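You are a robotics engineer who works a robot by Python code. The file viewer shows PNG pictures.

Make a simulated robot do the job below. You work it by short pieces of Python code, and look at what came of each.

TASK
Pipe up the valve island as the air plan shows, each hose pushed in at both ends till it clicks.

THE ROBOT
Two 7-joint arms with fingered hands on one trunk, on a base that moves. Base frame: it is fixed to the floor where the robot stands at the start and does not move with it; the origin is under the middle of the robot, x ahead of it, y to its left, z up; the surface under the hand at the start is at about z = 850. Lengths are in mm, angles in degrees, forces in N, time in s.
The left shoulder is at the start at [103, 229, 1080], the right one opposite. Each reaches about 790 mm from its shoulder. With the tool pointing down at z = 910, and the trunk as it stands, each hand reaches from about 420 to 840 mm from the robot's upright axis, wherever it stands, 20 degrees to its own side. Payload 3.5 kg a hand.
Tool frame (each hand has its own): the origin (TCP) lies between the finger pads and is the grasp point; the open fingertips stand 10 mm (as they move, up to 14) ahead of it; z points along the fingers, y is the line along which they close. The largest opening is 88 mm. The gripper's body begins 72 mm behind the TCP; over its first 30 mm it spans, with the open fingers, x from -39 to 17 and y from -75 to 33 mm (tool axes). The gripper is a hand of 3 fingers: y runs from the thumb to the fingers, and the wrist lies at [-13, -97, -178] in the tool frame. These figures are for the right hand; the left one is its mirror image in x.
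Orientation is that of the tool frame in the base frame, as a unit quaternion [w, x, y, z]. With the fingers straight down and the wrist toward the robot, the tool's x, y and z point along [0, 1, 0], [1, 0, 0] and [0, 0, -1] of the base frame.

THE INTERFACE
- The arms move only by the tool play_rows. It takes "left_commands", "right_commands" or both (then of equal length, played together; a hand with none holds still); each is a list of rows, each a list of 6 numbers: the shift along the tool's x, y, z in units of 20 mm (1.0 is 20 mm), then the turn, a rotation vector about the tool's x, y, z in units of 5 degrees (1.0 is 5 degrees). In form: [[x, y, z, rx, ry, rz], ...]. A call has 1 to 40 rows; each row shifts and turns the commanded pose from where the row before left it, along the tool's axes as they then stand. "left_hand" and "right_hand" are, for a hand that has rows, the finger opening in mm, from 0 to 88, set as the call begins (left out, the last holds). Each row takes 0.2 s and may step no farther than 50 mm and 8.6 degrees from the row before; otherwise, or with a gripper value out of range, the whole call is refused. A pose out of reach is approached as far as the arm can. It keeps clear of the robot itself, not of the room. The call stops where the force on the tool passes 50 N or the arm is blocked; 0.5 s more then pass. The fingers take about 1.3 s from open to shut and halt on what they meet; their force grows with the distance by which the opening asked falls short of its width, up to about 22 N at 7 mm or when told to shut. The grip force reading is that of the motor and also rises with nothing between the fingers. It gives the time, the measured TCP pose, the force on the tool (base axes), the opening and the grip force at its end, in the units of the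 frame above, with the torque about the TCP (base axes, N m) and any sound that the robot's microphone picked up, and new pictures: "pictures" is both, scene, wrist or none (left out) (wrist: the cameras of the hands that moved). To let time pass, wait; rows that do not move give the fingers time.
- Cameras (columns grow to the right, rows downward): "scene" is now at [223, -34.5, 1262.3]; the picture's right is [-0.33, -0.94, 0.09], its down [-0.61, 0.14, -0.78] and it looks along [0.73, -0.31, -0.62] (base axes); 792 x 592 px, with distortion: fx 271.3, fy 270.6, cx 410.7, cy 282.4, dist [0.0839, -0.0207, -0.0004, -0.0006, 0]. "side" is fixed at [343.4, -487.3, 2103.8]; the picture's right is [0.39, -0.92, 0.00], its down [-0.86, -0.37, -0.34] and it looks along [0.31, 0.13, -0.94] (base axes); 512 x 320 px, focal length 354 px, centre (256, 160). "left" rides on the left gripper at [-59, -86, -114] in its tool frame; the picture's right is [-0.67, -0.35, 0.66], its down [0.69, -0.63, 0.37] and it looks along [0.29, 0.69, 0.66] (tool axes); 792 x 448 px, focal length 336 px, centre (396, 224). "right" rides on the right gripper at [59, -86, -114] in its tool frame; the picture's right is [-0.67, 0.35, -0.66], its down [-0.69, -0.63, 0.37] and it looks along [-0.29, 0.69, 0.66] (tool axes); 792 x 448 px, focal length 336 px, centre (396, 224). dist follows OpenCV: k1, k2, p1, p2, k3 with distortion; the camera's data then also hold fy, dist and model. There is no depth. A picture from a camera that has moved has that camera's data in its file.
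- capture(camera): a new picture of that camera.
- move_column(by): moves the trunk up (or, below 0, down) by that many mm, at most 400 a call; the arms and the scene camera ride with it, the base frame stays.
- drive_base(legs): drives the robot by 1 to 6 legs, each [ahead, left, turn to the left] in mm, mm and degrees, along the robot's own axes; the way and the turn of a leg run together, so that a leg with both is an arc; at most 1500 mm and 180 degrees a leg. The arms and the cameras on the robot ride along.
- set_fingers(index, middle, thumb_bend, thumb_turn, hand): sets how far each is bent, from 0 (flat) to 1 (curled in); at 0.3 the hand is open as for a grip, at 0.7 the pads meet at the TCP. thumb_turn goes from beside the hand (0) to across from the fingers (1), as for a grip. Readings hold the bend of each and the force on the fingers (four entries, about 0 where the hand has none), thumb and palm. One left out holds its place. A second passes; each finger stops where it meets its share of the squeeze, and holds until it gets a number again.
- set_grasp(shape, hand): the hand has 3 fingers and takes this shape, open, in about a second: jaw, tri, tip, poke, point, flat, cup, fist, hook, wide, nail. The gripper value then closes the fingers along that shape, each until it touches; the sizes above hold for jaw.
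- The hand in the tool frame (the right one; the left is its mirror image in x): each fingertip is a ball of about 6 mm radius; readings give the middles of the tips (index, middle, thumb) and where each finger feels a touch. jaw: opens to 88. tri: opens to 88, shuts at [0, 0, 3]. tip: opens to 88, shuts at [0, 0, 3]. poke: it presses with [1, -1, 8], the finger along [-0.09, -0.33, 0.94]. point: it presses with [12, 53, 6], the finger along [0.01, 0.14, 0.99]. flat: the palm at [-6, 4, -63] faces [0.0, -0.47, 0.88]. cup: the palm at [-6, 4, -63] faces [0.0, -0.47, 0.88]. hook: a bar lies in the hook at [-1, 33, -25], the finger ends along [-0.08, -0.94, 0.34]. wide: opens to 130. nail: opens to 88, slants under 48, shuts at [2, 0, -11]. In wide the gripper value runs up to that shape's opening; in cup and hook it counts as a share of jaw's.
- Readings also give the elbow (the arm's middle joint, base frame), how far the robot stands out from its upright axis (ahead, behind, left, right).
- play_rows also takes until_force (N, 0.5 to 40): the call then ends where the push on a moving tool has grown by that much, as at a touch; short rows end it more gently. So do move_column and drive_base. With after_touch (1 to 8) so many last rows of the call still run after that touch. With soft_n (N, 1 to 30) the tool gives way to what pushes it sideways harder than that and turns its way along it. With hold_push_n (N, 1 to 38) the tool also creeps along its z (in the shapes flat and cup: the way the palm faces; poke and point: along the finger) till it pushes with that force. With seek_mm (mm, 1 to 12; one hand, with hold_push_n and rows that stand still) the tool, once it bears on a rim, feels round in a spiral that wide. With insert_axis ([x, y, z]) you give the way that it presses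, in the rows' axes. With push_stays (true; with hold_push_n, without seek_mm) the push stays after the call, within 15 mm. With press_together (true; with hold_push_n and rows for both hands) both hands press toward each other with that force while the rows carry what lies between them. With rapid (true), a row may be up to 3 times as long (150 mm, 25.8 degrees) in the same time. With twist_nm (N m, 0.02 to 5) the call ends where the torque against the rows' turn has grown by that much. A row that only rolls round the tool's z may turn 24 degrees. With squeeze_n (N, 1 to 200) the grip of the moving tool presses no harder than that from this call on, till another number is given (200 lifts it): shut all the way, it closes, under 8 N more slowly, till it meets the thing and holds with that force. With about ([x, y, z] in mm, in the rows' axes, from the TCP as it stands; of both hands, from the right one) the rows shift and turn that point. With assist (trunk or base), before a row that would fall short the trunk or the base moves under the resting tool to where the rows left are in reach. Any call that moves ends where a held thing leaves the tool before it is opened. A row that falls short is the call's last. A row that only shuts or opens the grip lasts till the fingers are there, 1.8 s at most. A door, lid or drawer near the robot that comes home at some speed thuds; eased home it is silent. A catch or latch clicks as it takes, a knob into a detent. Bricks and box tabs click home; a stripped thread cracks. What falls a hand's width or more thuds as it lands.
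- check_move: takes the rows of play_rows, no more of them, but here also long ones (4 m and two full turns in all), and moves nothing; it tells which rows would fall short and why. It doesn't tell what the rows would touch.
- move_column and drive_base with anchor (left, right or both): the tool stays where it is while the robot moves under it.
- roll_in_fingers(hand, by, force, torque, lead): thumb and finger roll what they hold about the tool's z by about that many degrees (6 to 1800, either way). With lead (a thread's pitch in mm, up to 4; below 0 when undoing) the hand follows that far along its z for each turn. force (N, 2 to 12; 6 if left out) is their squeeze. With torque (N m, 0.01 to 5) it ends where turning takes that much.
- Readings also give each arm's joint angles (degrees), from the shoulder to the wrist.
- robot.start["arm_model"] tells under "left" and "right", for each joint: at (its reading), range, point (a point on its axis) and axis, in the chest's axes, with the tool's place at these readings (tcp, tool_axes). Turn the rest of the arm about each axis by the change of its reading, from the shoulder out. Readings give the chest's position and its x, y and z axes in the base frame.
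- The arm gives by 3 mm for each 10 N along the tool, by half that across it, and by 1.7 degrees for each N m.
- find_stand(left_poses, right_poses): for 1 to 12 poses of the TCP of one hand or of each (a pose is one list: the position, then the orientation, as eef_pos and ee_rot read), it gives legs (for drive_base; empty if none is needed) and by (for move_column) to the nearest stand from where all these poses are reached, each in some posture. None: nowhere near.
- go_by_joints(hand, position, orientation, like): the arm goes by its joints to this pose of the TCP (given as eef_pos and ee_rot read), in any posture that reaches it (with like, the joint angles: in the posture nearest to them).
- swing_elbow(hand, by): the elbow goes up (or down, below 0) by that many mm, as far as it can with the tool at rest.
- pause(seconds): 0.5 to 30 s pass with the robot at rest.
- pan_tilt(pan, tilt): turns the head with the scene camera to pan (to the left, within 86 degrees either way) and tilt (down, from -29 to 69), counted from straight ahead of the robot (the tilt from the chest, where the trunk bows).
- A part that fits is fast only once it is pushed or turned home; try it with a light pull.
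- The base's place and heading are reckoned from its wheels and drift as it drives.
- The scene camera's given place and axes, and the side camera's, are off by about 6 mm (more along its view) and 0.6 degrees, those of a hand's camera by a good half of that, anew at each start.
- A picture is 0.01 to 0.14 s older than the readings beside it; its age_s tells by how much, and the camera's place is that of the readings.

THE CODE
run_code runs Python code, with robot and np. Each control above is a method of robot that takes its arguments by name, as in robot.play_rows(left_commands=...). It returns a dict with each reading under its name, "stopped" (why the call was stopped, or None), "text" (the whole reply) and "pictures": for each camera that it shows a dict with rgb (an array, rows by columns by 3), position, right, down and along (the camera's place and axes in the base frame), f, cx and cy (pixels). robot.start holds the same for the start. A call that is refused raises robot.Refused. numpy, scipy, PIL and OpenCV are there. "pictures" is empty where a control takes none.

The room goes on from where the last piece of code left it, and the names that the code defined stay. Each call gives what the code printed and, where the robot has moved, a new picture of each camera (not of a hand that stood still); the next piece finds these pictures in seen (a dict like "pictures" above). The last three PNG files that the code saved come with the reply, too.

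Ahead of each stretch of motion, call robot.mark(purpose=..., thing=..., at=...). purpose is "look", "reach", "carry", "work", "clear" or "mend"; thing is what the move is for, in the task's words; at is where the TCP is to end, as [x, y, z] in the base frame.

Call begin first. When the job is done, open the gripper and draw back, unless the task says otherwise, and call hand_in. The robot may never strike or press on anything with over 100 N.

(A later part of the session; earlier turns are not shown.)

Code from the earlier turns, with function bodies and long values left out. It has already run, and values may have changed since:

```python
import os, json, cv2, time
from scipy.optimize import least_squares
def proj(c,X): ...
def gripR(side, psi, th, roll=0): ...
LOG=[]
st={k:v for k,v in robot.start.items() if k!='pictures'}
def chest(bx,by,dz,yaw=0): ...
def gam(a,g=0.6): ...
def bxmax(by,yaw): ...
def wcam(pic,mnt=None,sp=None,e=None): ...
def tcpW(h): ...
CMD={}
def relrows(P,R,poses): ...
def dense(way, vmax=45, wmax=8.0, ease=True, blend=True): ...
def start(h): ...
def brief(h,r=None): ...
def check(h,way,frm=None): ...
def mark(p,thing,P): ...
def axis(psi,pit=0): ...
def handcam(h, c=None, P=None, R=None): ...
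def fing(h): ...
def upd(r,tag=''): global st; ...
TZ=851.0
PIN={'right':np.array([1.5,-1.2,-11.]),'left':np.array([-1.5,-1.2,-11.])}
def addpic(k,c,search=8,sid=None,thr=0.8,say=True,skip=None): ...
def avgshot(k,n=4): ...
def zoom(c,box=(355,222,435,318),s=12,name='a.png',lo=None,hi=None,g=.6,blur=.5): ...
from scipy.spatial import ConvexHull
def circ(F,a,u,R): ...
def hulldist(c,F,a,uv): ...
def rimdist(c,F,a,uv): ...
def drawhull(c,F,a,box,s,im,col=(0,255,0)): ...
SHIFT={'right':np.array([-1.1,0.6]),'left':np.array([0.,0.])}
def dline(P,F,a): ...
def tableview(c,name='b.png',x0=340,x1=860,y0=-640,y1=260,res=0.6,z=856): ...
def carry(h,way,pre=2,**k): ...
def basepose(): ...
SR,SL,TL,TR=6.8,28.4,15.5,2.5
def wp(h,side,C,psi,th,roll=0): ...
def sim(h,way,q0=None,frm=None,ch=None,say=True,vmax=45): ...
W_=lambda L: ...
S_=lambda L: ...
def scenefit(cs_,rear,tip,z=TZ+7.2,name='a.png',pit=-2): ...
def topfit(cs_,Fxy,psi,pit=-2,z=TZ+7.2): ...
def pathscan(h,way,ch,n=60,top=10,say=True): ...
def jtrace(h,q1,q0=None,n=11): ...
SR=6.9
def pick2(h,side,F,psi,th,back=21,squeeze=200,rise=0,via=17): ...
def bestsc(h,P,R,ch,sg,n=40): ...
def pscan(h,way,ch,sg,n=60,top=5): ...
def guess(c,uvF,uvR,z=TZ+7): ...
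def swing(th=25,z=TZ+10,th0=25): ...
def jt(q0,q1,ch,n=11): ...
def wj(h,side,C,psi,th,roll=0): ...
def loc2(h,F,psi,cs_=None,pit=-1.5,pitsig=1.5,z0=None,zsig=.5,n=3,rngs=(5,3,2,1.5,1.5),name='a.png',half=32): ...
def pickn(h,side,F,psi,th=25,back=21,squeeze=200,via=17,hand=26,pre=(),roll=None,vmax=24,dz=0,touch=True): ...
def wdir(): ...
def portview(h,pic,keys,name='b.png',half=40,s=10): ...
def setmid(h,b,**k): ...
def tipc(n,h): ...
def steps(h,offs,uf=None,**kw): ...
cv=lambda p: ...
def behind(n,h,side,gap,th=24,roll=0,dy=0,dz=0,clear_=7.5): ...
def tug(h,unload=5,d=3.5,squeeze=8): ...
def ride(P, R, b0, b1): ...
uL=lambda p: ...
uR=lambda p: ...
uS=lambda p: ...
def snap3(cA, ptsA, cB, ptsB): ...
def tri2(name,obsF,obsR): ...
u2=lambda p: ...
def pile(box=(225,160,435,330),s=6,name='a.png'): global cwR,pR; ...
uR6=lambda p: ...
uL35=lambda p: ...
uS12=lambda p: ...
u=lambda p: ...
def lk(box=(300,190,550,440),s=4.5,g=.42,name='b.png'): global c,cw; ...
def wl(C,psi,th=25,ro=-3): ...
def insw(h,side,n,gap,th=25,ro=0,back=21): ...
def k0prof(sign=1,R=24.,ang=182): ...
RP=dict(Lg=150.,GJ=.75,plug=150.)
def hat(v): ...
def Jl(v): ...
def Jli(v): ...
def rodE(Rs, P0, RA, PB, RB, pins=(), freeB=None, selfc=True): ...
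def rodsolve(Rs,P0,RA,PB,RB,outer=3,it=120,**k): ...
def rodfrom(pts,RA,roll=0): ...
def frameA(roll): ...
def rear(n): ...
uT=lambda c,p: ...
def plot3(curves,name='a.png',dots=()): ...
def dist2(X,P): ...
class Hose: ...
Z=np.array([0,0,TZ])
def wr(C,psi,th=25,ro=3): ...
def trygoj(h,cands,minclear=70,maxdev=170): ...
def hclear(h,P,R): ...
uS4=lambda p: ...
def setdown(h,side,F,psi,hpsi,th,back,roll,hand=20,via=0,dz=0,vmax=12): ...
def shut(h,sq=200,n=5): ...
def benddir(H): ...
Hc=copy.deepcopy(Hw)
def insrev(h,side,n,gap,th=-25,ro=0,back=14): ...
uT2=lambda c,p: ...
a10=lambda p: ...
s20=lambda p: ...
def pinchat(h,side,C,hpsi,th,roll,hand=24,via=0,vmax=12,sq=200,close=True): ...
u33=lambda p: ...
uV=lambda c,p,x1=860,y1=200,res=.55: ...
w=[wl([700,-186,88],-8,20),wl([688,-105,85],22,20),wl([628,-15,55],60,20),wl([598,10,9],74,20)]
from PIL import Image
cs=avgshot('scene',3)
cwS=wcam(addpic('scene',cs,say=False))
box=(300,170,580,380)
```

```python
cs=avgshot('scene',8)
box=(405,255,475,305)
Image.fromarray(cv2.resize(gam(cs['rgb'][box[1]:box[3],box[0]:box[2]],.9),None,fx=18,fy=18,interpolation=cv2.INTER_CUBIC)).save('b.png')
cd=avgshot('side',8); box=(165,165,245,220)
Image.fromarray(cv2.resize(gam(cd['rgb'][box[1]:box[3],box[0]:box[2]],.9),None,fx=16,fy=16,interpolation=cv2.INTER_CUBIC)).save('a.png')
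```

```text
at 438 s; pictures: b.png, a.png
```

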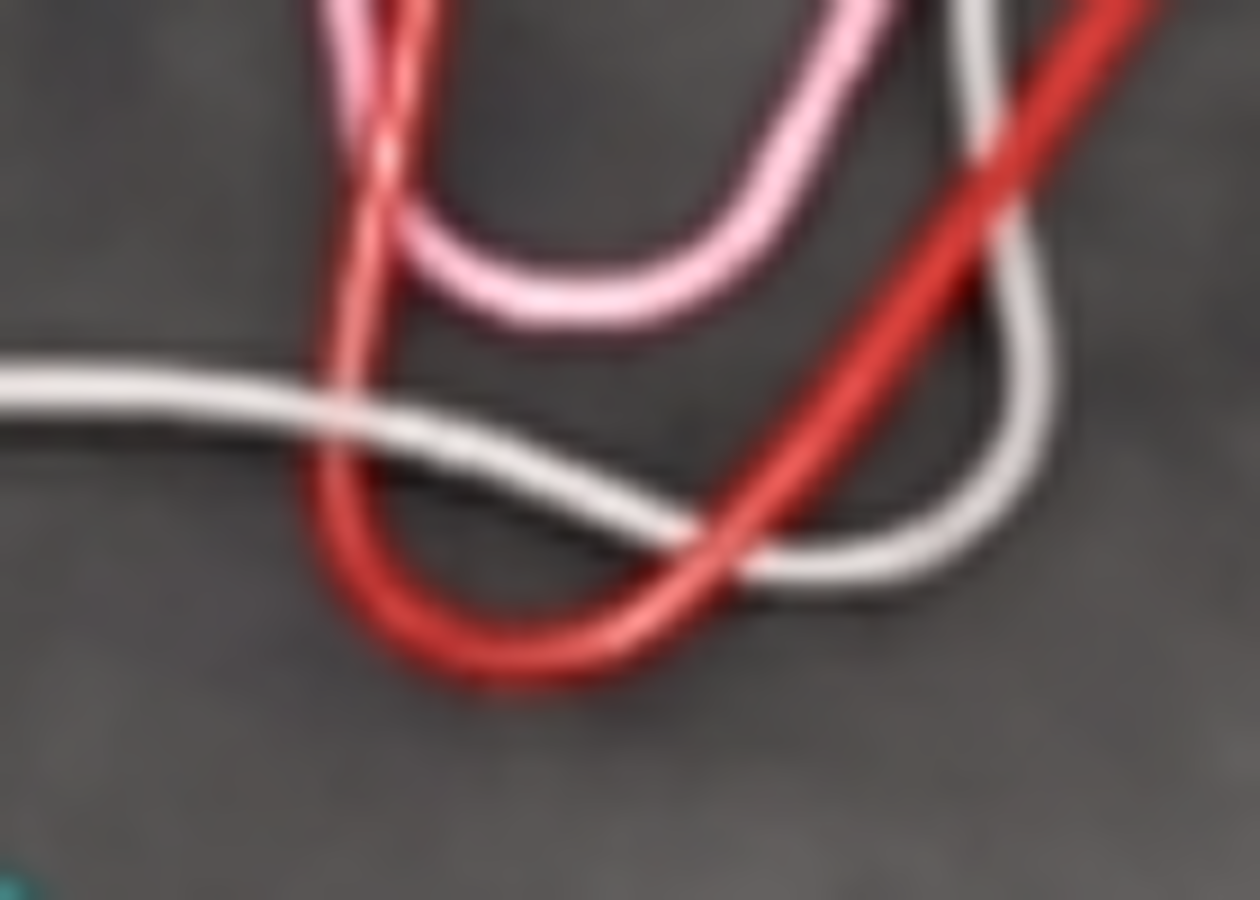

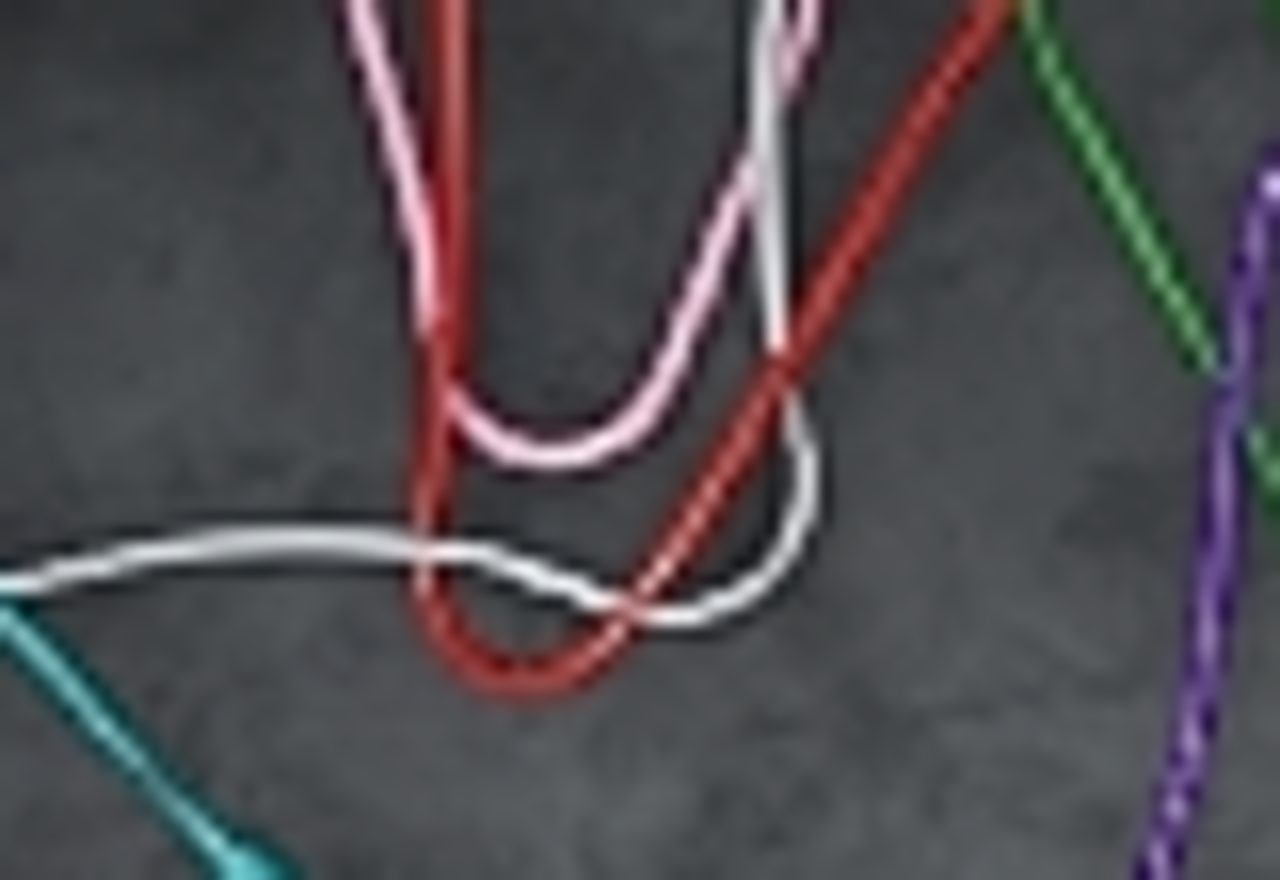

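```python
r=carry('left',w[2:],pre=0)
cs=avgshot('scene',3); cwS=wcam(addpic('scene',cs,say=False))
tableview(cwS,'a.png',330,860,-480,260,.55,TZ+4)
```

```text
rows 8
left t=439.7 P=[598.9  15.8 851.2] F=[ 0.4 -1.4 -0.7] M=[ 0.04  0.   -0.04] w=0.0 g=19.7 q=[ 18  74 -38 119  38 -63  58] el=[ 267.  176. 1098.] err=[-2.2  1.3  0.9] 0.2deg
   right_touch : [[2.7, 6.1, -9.1], None, [1.0, -6.5, -9.2]]
   left joints allow a turn about the tool's z of : [280.0, -150.0]
  tips [[-2.7, 2.8, -10.1], [7.0, -2.3, -48.7], [-1.1, -7.8, -10.4]] ff [0.0, 0.1, 0.0, 0.0, 0.1, 0.0] touch None
at 440 s; pictures: scene, left, side, a.png
```

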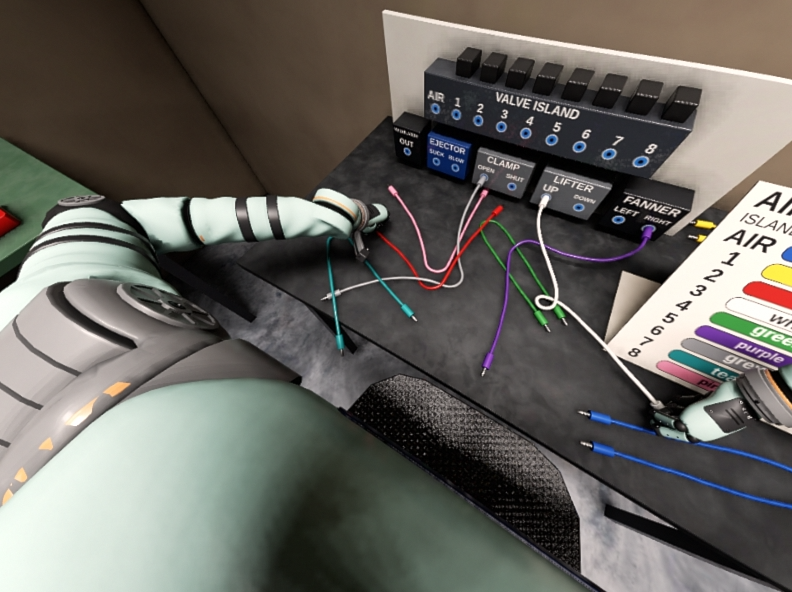

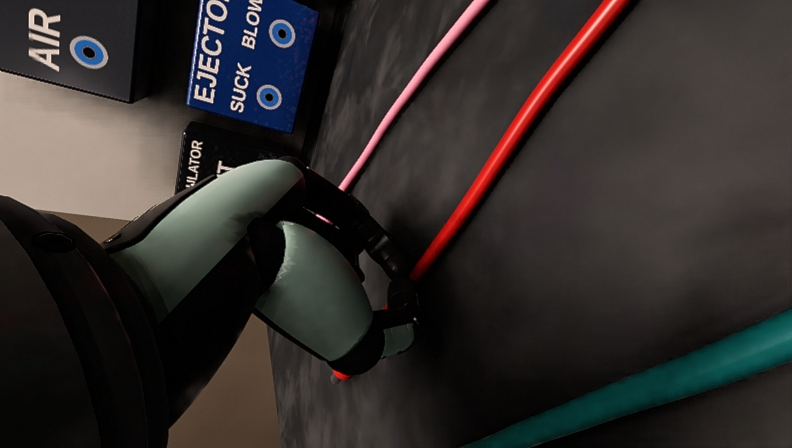

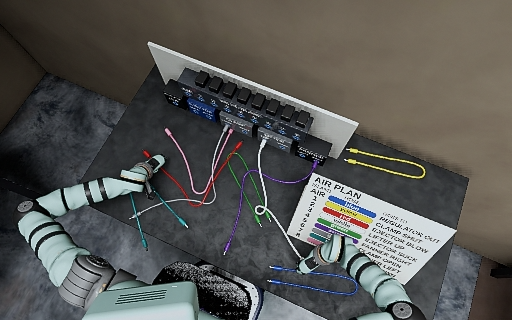

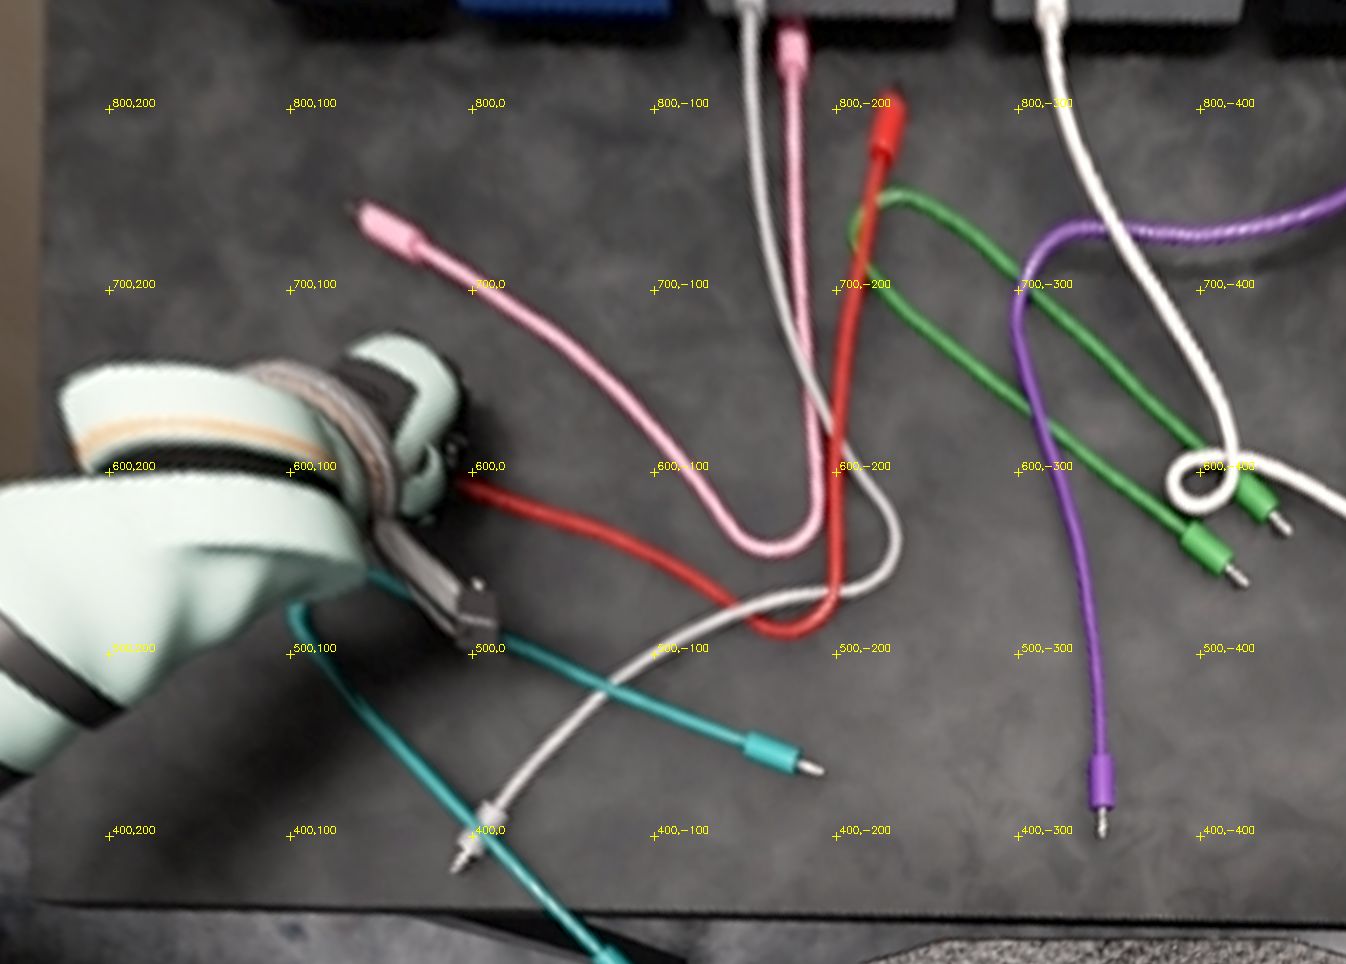

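```python
P,R=tcpW('right'); print(P.round(1)); print(R.round(2)); print('PIN',(P+R@PIN['right']-Z).round(1))
print(gripR(1,60,15,-5).round(2)); print(gripR(1,60,-15,-5).round(2))
c=avgshot('right',5); box=(310,200,470,350)
zoom(c,box,8,'a.png',hi=220,g=.6)
```

```text
[ 485.2 -601.9  860. ]
[[-0.46 -0.86  0.2 ]
 [-0.85  0.5   0.18]
 [-0.25 -0.09 -0.96]]
PIN [ 483.3 -605.7   19.3]
[[-0.46 -0.86  0.2 ]
 [-0.85  0.5   0.18]
 [-0.26 -0.09 -0.96]]
[[-0.5  -0.86 -0.06]
 [-0.83  0.5  -0.27]
 [ 0.26 -0.09 -0.96]]
at 440 s; pictures: a.png
```

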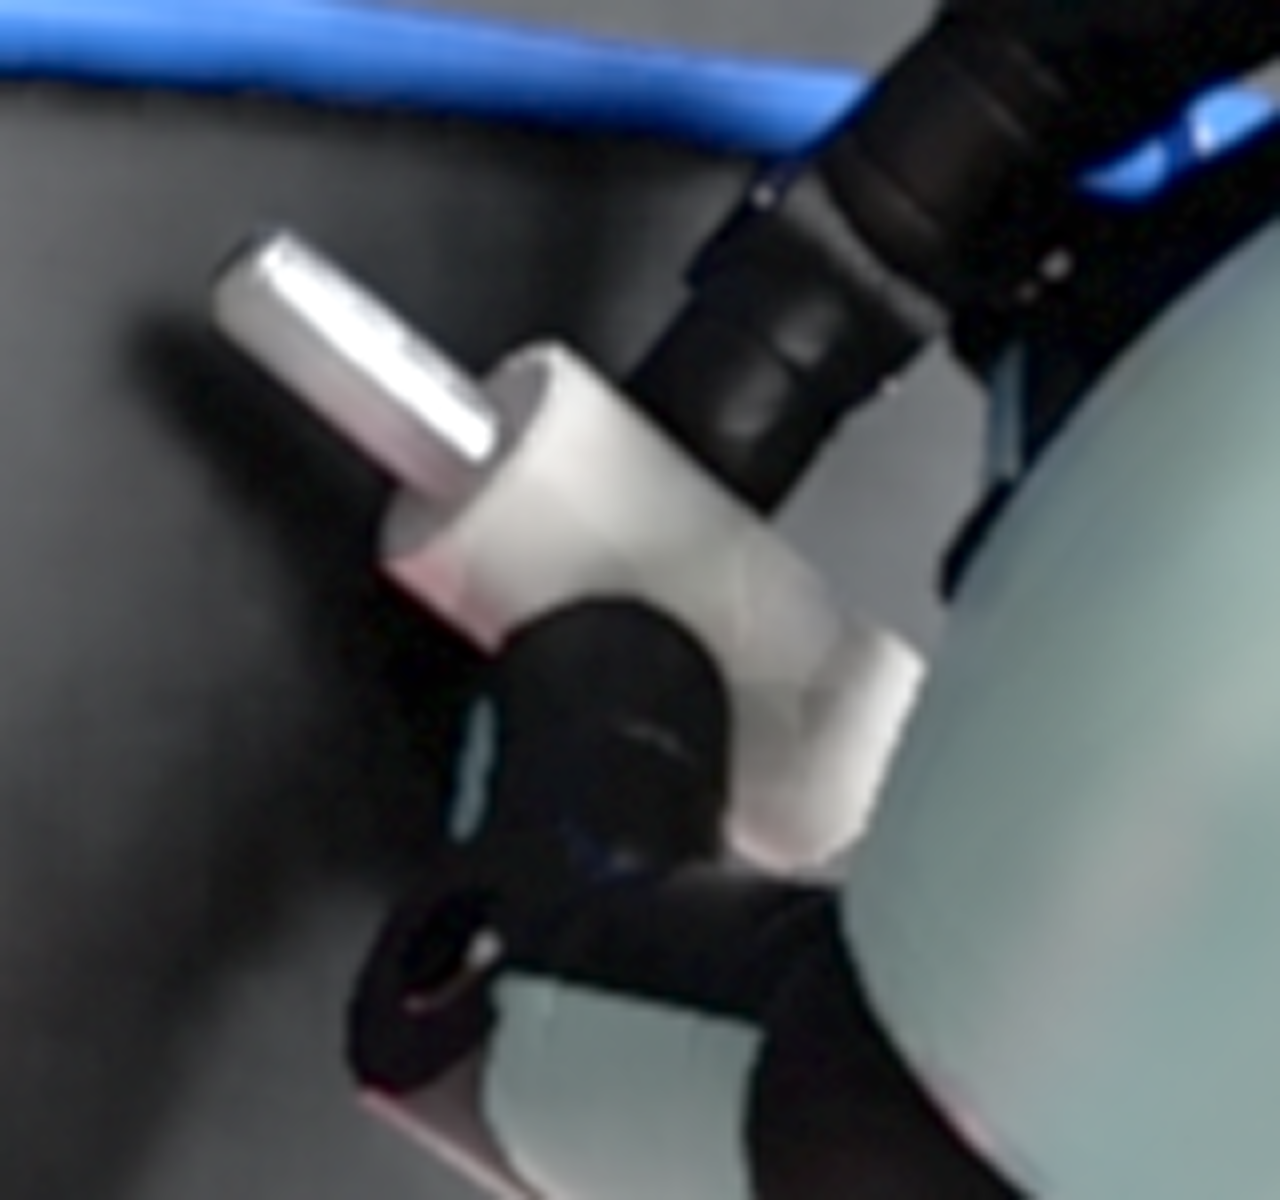

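```python
def toolfit(h,c,edge,rim=(),box=None,s=8,x0=None,hi=220,g=.6,tsig=.8,shsig=.7,name='a.png',pts=(),usetouch=True):
    # plug pose in the tool frame; a = unit axis, parameterised about the start value
    ct=handcam(h,c,np.zeros(3),np.eye(3)); t=[np.array(p) for p in (st.get(h+'_touch') or []) if p] if usetouch else []
    t=[p for p in t if np.linalg.norm(p-PIN[h])<12]
    e=np.array(edge,float).reshape(-1,2)/s+box[:2]; rm=np.array(rim,float).reshape(-1,2)/s+box[:2]
    F0,a0=x0; a0=a0/np.linalg.norm(a0); u=np.cross(a0,[0,1,0.]); u/=np.linalg.norm(u); v=np.cross(a0,u)
    def ax(x): a=a0+np.radians(x[3])*u+np.radians(x[4])*v; return a/np.linalg.norm(a)
    def f(x):
        a=ax(x); r=[hulldist(ct,x[:3],a,e+x[5:])/.4 if len(e) else [],rimdist(ct,x[:3],a,rm+x[5:])/.5 if len(rm) else [],(x[5:]-SHIFT[h])/shsig,[(dline(p,x[:3],a)-6.5)/tsig for p in t],x[3:5]/30]
        for uu,p,sg in pts: r.append((proj(ct,x[:3]+uu*a)[0]-(np.array(p)/s+box[:2])-x[5:])/sg)
        return np.concatenate(r)
    o=least_squares(f,np.r_[F0,0,0,SHIFT[h]]); x=o.x; a=ax(x); C=np.linalg.inv(o.jac.T@o.jac); sd_=np.sqrt(np.diag(C))
    J=np.c_[np.eye(3),TL*np.radians(1)*u,TL*np.radians(1)*v,np.zeros((3,2))]
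    print('front',x[:3].round(1),'+-',sd_[:3].round(1),'axis',a.round(3),'+-',sd_[3:5].round(1),'lean %.1f yaw %.1f'%(np.degrees(np.arcsin(a[2])),np.degrees(np.arctan2(a[1],abs(a[0])))),'shift',x[5:].round(1),'tip',(x[:3]+TL*a).round(1),'+-',np.sqrt(np.diag(J@C@J.T)).round(1)); print('  res',o.fun.round(1),'touch along',[round(float((x[:3]-p)@a),1) for p in t])
    ct['cx']-=x[5]; ct['cy']-=x[6]
    Image.fromarray(drawhull(ct,x[:3],a,box,s,zoom(c,box,s,None,hi=hi,g=g))).save(name); return x[:3],a
Ft,at=toolfit('right',c,[(290,232),(380,308),(470,385),(220,320),(300,390),(380,458),(248,252),(560,345),(680,440),(800,548),(390,572),(480,645)],[(545,400),(520,455),(470,510),(420,545)],box,8,x0=(np.array([15,0,-9.]),np.array([1,0,0.])))
P,R=tcpW('right'); print((R@at).round(2))
```

```text
front [ 24.8 -10.2 -17.8] +- [0.3 0.6 0.7] axis [ 0.74 -0.47 -0.47] +- [0.8 0.7] lean -28.4 yaw -32.4 shift [-0.2  1.3] tip [ 36.3 -17.5 -25.2] +- [0.3 0.7 0.9]
  res [ 11.6 -22.1 -27.8  10.3 -20.2 -26.7  15.3  -0.    2.   29.8   2.2   7.4   8.9   1.    4.6  15.4   0.9   1.2  -1.    4.4  -1.2   1.2] touch along [28.2, 23.5]
[-0.03 -0.95  0.31]
at 440 s; pictures: a.png
```

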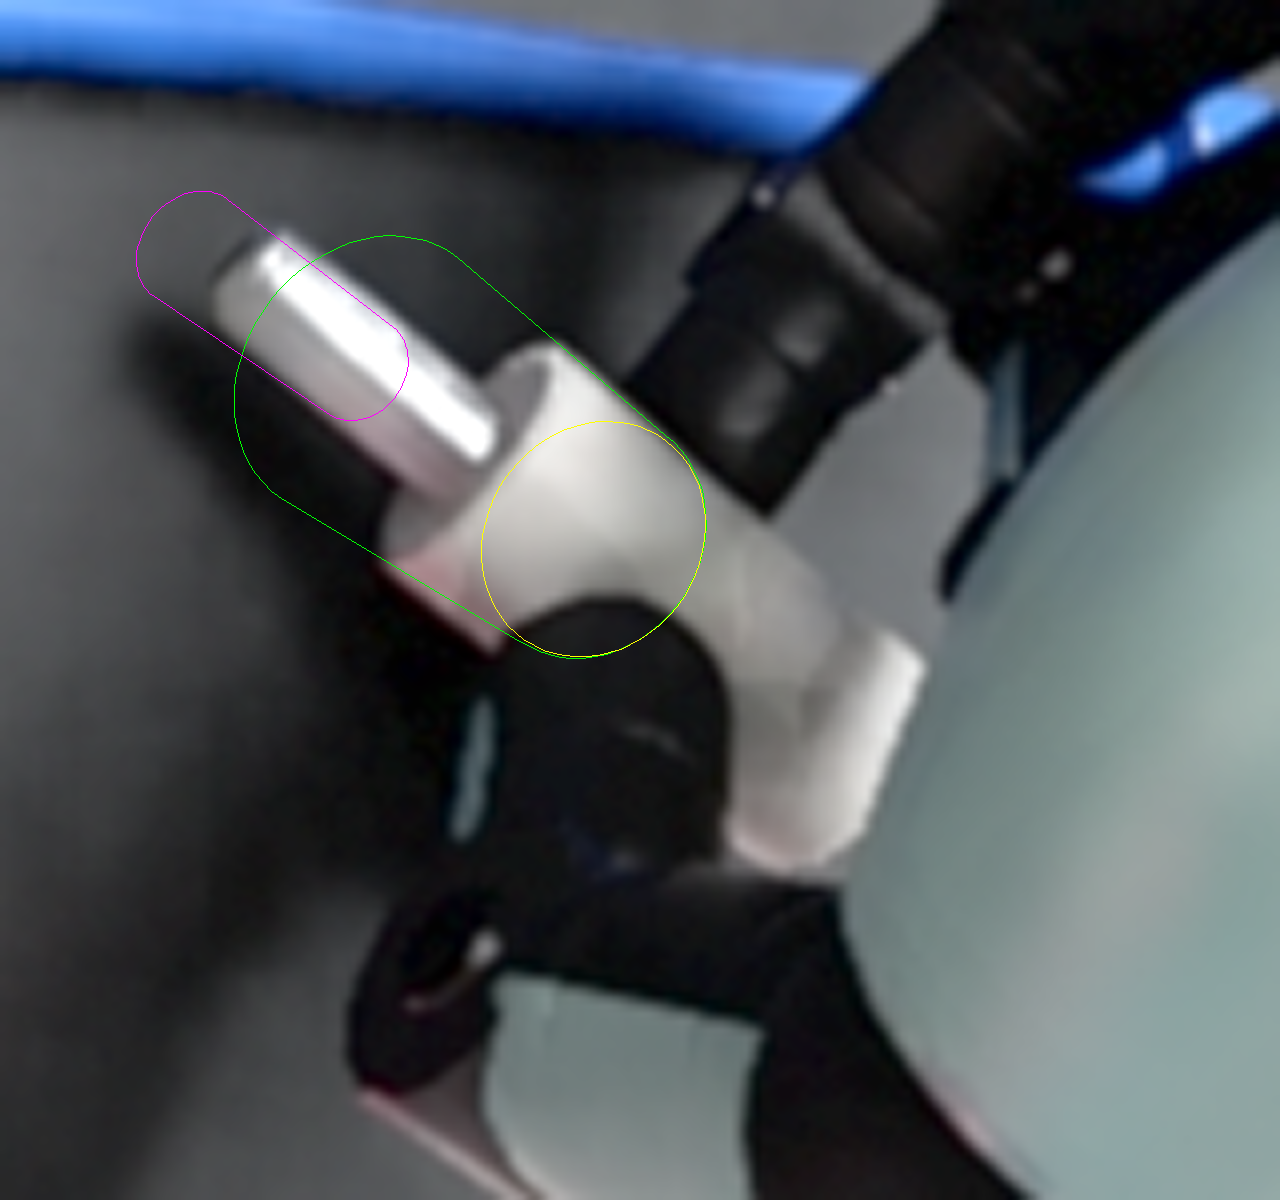

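```python
def hd(c,pts,uv): E=ConvexHull(proj(c,pts)).equations; return (uv@E[:,:2].T+E[:,2]).max(1)
def plugres(ct,F,a,e,sm,fr,rr,sh=(0,0)):
    r=[]
    if len(e): r.append(hulldist(ct,F,a,e+sh)/.4)
    if len(sm): r.append(hd(ct,np.vstack([circ(F,a,0,TR),circ(F,a,TL,TR)]),sm+sh)/.4)
    if len(fr): r.append(hd(ct,circ(F,a,0,SR-.2),fr+sh)/.5)
    if len(rr): r.append(rimdist(ct,F,a,rr+sh)/.5)
    return np.concatenate(r)
def toolfit(h,c,edge,stem=(),front=(),rear=(),box=None,s=8,x0=None,hi=220,g=.6,tsig=.8,shsig=.7,name='a.png',usetouch=True):
    ct=handcam(h,c,np.zeros(3),np.eye(3)); t=[np.array(p) for p in (st.get(h+'_touch') or []) if p] if usetouch else []
    t=[p for p in t if np.linalg.norm(p-PIN[h])<12]
    cv=lambda p: np.array(p,float).reshape(-1,2)/s+box[:2]; E=[cv(p) for p in (edge,stem,front,rear)]
    F0,a0=x0; a0=a0/np.linalg.norm(a0); u=np.cross(a0,[0,1,0.]); u/=np.linalg.norm(u); v=np.cross(a0,u)
    def ax(x): a=a0+np.radians(x[3])*u+np.radians(x[4])*v; return a/np.linalg.norm(a)
    def f(x):
        a=ax(x); return np.concatenate([plugres(ct,x[:3],a,*E,x[5:]),(x[5:]-SHIFT[h])/shsig,[(dline(p,x[:3],a)-6.5)/tsig for p in t],x[3:5]/30])
    o=least_squares(f,np.r_[F0,0,0,SHIFT[h]]); x=o.x; a=ax(x); C=np.linalg.inv(o.jac.T@o.jac); sd_=np.sqrt(np.diag(C))
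    J=np.c_[np.eye(3),TL*np.radians(1)*u,TL*np.radians(1)*v,np.zeros((3,2))]
    print('front',x[:3].round(1),'+-',sd_[:3].round(1),'axis',a.round(3),'+-',sd_[3:5].round(1),'lean %.1f yaw %.1f'%(np.degrees(np.arcsin(a[2])),np.degrees(np.arctan2(a[1],abs(a[0])))),'shift',x[5:].round(1),'tip',(x[:3]+TL*a).round(1),'+-',np.sqrt(np.diag(J@C@J.T)).round(1)); print('  res',o.fun.round(1),'touch along',[round(float((x[:3]-p)@a),1) for p in t])
    ct['cx']-=x[5]; ct['cy']-=x[6]
    im=drawhull(ct,x[:3],a,box,s,zoom(c,box,s,None,hi=hi,g=g)); cv2.polylines(im,[((proj(ct,circ(x[:3],a,0,SR-.2))-box[:2])*s).astype(np.int32)],True,(0,255,255),1)
    Image.fromarray(im).save(name); return x[:3],a
Ft,at=toolfit('right',c,[(560,345),(680,440),(800,548),(390,572),(480,645)],[(300,238),(380,308),(460,375),(225,325),(300,390),(380,458),(240,250)],[(545,400),(520,455),(470,510),(420,545)],(),box,8,x0=(np.array([15,0,-9.]),np.array([1,0,0.])))
P,R=tcpW('right'); print((R@at).round(2))
```

```text
front [ 15.7  -3.  -10.4] +- [0.4 0.4 0.6] axis [ 1.   -0.08  0.03] +- [1.5 1.2] lean 1.5 yaw -4.6 shift [-0.6 -0.1] tip [ 31.1  -4.2 -10. ] +- [0.4 0.5 0.7]
  res [ 1.7  2.5  0.5  2.   2.8  3.1  1.8  1.3  0.9  2.3  3.4 -2.  -0.9  0.4 -0.4 -1.3  0.3 -0.9  2.1 -1.9  0.1  0.2] touch along [13.6, 14.3]
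[-0.39 -0.88 -0.27]
at 440 s; pictures: a.png
```

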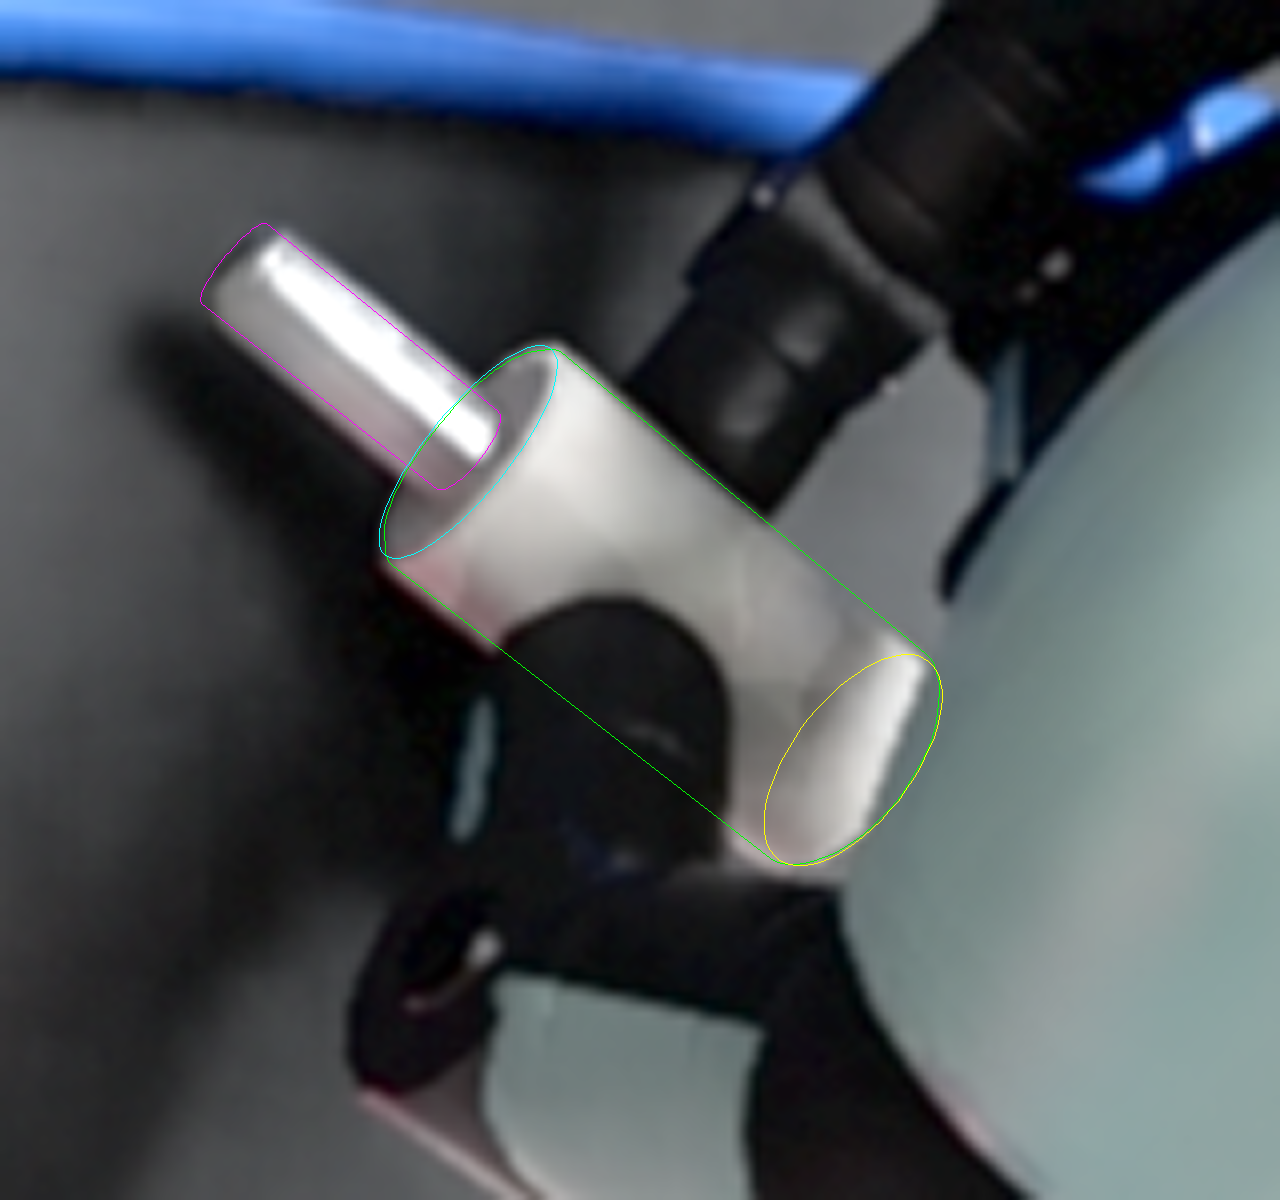

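```python
print(RP)
for th in (0,-10,-20,-30):
    for ro in (0,-30,-60):
        P,R=insrev('right',1,'3',-8,th,ro); print(th,ro,hclear('right',P,R))
```

```text
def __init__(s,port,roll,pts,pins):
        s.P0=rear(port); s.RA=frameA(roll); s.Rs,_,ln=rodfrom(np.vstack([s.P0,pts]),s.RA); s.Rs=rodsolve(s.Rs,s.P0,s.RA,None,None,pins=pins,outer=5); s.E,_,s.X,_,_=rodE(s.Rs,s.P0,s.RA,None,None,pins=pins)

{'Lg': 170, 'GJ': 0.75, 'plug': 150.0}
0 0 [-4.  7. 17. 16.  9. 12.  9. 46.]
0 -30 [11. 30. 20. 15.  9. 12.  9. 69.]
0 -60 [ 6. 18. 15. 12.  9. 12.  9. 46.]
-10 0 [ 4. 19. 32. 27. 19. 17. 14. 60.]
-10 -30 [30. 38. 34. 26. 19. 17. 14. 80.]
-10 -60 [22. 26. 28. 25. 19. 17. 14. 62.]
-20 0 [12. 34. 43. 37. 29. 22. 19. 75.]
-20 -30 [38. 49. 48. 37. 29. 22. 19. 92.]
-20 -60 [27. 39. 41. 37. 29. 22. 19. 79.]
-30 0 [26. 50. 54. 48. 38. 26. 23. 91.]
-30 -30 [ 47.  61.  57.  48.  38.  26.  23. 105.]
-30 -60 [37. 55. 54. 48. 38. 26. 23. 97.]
at 440 s; pictures: none, as the robot has not moved
```

```python
import copy
def wrr(C,hpsi,th,ro): return wp('right',1,np.array(C,float)+Z,hpsi,th,ro)
Hs=copy.deepcopy(Hc); print(Hs.pose)
path=[((480,-560,150),265,0),((485,-430,200),280,0),((492,-183,200),280,0),((600,-140,200),325,15),((700,-172,178),359,35),((783,-175,177),359,35)]
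cur=[]; cols=[(255,255,255),(255,200,100),(255,120,120),(120,255,120),(120,200,255),(255,120,255)]
for (C,psi,ro),col in zip(path,cols):
    Pr=np.array(C,float)+Z-14*axis(psi); X=Hs.go(Pr,psi,ro,free=False).copy(); cur.append((X,col)); print(C,psi,'minz',(X[:,2].min()-TZ).round(0),benddir(Hs),(Hs.F*RP['Lg']**3).round(0))
plot3(cur)
```

```text
[ 492. -592.  868.  240.    0.    0.]
(480, -560, 150) 265 minz 52.0 (array([-39.7,  20.8, -54.4]), 21) [ 720.  466. -652.]
(485, -430, 200) 280 minz 52.0 (array([-67.8,  -6. , -93.6]), -4) [1025.   43. -871.]
(492, -183, 200) 280 minz 52.0 (array([ -69.8,   16.1, -128.9]), 7) [ 588. -907. -726.]
(600, -140, 200) 325 minz 3.0 (array([-58.2, -99. ,  53.6]), 62) [ 707. -545. -376.]
(700, -172, 178) 359 minz 3.0 (array([ -1.5, -65.2,  34.4]), 62) [ 285. -204. -414.]
(783, -175, 177) 359 minz 33.0 (array([ -2.3, -51. ,  17.9]), 71) [ -22. -183. -475.]
at 440 s; pictures: a.png
```

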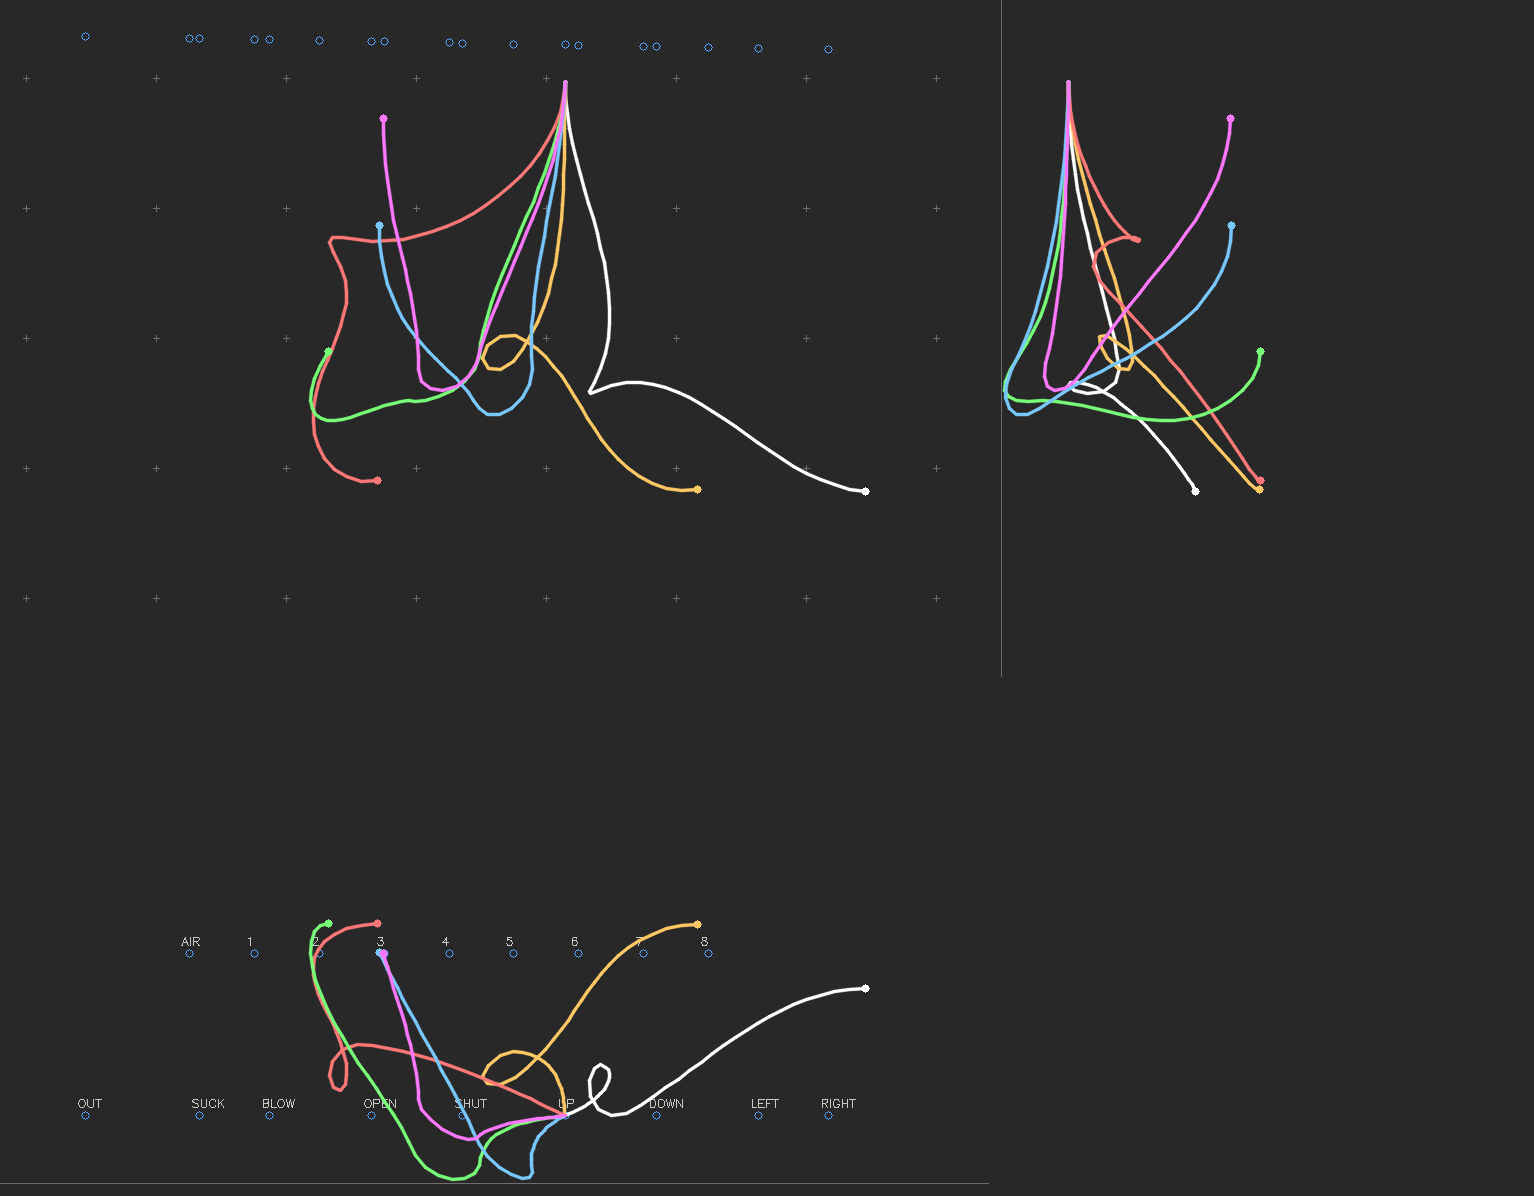

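```python
wR=[wrr((486,-590,70),63,12,-5),wrr((505,-520,215),100,3,-5)]
print(check('right',wR)); q1,_=sim('right',wR)
bp=basepose(); print(bp)
d=np.array([161-bp[0],-100-bp[1],0]); ch=chest(161,-100,130,0)
frm=(wR[-1][0]+d,wR[-1][1])
wR2=[wrr((600,-175,255),145,-4,-20),wrr((700,-172,215),175,-8,-35),wrr((755,-175,178),179,-8,-35),wrr((783,-175,177),179,-8,-35)]
q2,_=sim('right',wR2,q0=q1,frm=frm,ch=ch)
wR3=[insrev('right',1,'3',-8,-8,-35),insrev('right',1,'3',-8,-25,-35,back=36),insrev('right',1,'3',-16,-25,-35,back=36)]
sim('right',wR3,q0=q2,frm=wR2[-1],ch=ch)
wL=[wl([596,10,40],70,20),wl([560,-20,150],10,15)]
print(check('left',wL)); sim('left',wL)
print(bxmax(-100,0))
```

```text
('every row is in reach', 6)
0 q [  97   76 -119  116  -64   63   33] minscore 28 lim 28 arm 108 hand 50 body 182
1 q [ 121   59 -114  111  -70  100   12] minscore 28 lim 28 arm 123 hand 73 body 199
(np.float64(154.22106924034964), np.float64(-345.0137520687482), np.float64(0.05851653059721529))
0 q [ 121   42 -100   97  -95  110  -19] minscore 35 lim 35 arm 257 hand 190 body 192
1 q [ 106   44  -90   87 -108   95  -47] minscore 49 lim 49 arm 214 hand 111 body 208
2 q [ 100   37  -88   69 -111   95  -61] minscore 49 lim 49 arm 154 hand 47 body 240
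3 q [ 100   32  -89   57 -110   95  -68] minscore 37 lim 37 arm 135 hand 33 body 231
0 q [ 100   26  -90   44 -109   96  -76] minscore 24 lim 24 arm 120 hand 13 body 220
1 q [ 105   37  -99   74 -112   78  -36] minscore 42 lim 42 arm 139 hand 28 body 234
2 q [ 102   36  -95   71 -116   81  -39] minscore 48 lim 48 arm 154 hand 35 body 236
('every row is in reach', 9)
0 q [ 14  73 -28 121  46 -65  48] minscore 23 lim 23 arm 163 hand 52 body 242
1 q [ 12  73   0 114 124 -79 -37] minscore 22 lim 22 arm 175 hand 68 body 248
161.09038673560192
at 440 s; pictures: scene, side
```

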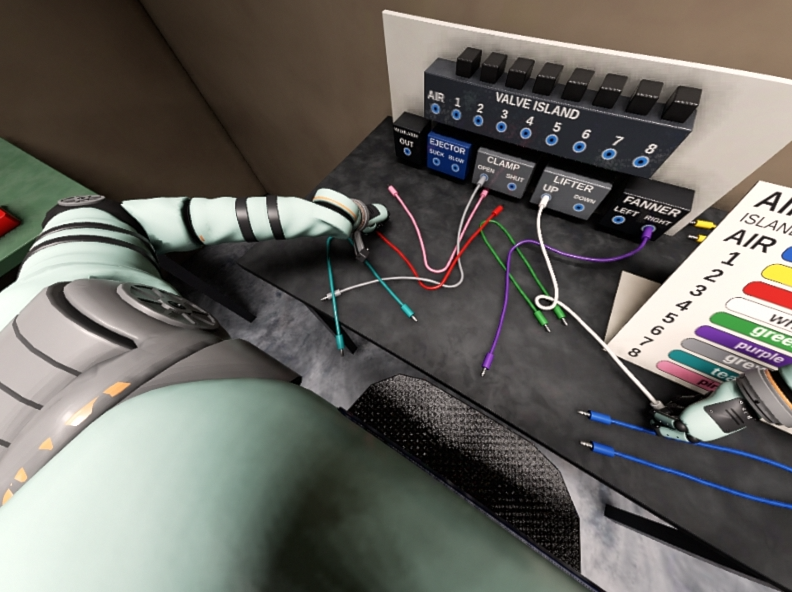

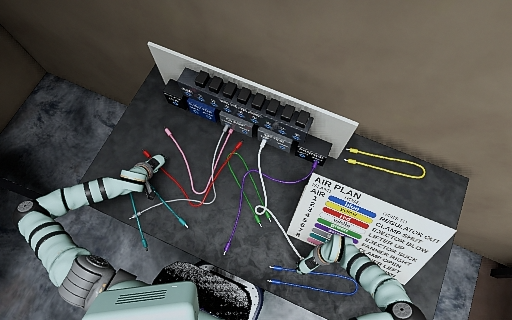

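```python
def both(wl_,wr_,lh=None,rh=None,dl=0,dr=0,vl=45,vr=36,**kw):
    rows={}
    for hh,way,dly,v in (('left',wl_,dl,vl),('right',wr_,dr,vr)):
        P,R=start(hh); poses=dense([(P,R)]+way,v,8.0); rows[hh]=[[0]*6]*dly+relrows(P,R,poses); CMD[hh]=poses[-1]
    n=max(len(v) for v in rows.values())
    for i in range(0,n,40):
        a={hh+'_commands':(v+[[0]*6]*(n-len(v)))[i:i+40] for hh,v in rows.items()}
        if i==0:
            if lh is not None: a['left_hand']=lh
            if rh is not None: a['right_hand']=rh
        r=upd(robot.play_rows(**a,**kw),'both')
        if r['stopped']: print('STOPPED',r['stopped']); CMD.clear(); break
    for hh in rows:
        brief(hh)
        if hh in CMD and np.linalg.norm(tcpW(hh)[0]-CMD[hh][0])>6: CMD.pop(hh)
    return r
mark('clear','red hose',wL[0][0])
r=upd(robot.play_rows(left_commands=[[0]*6]*2,left_hand=20))
mark('carry','white hose',wR[-1][0])
r=both(wL,wR); fing('right')
```

```text
left t=443.2 P=[564.2 -19.5 991.7] F=[ 0.3 -0.5  0.1] M=[ 0.01 -0.01  0.01] w=20.4 g=0.0 q=[ 30  99 -36 116 139 -49 -61] el=[ 256.  188. 1237.] err=[-0.3  1.5  0.9] 0.2deg
right t=443.2 P=[ 503.7 -515.8 1057.1] F=[ 0.7  0.4 -0.6] M=[-0.02 -0.02 -0.02] w=4.5 g=22.5 q=[ 124   58 -117  112  -67   97   12] el=[ 438. -711. 1374.] err=[-0.7  2.2  2.1] 0.5deg
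  tips [[4.0, 9.4, -10.2], [-6.9, -2.1, -48.9], [2.5, -11.3, -11.8]] ff [21.9, 0.0, 0.0, 0.0, 22.8, 0.0] touch [[3.2, 5.3, -9.1], None, [1.1, -6.9, -7.6]]
at 443 s; pictures: scene, right, left, side
```

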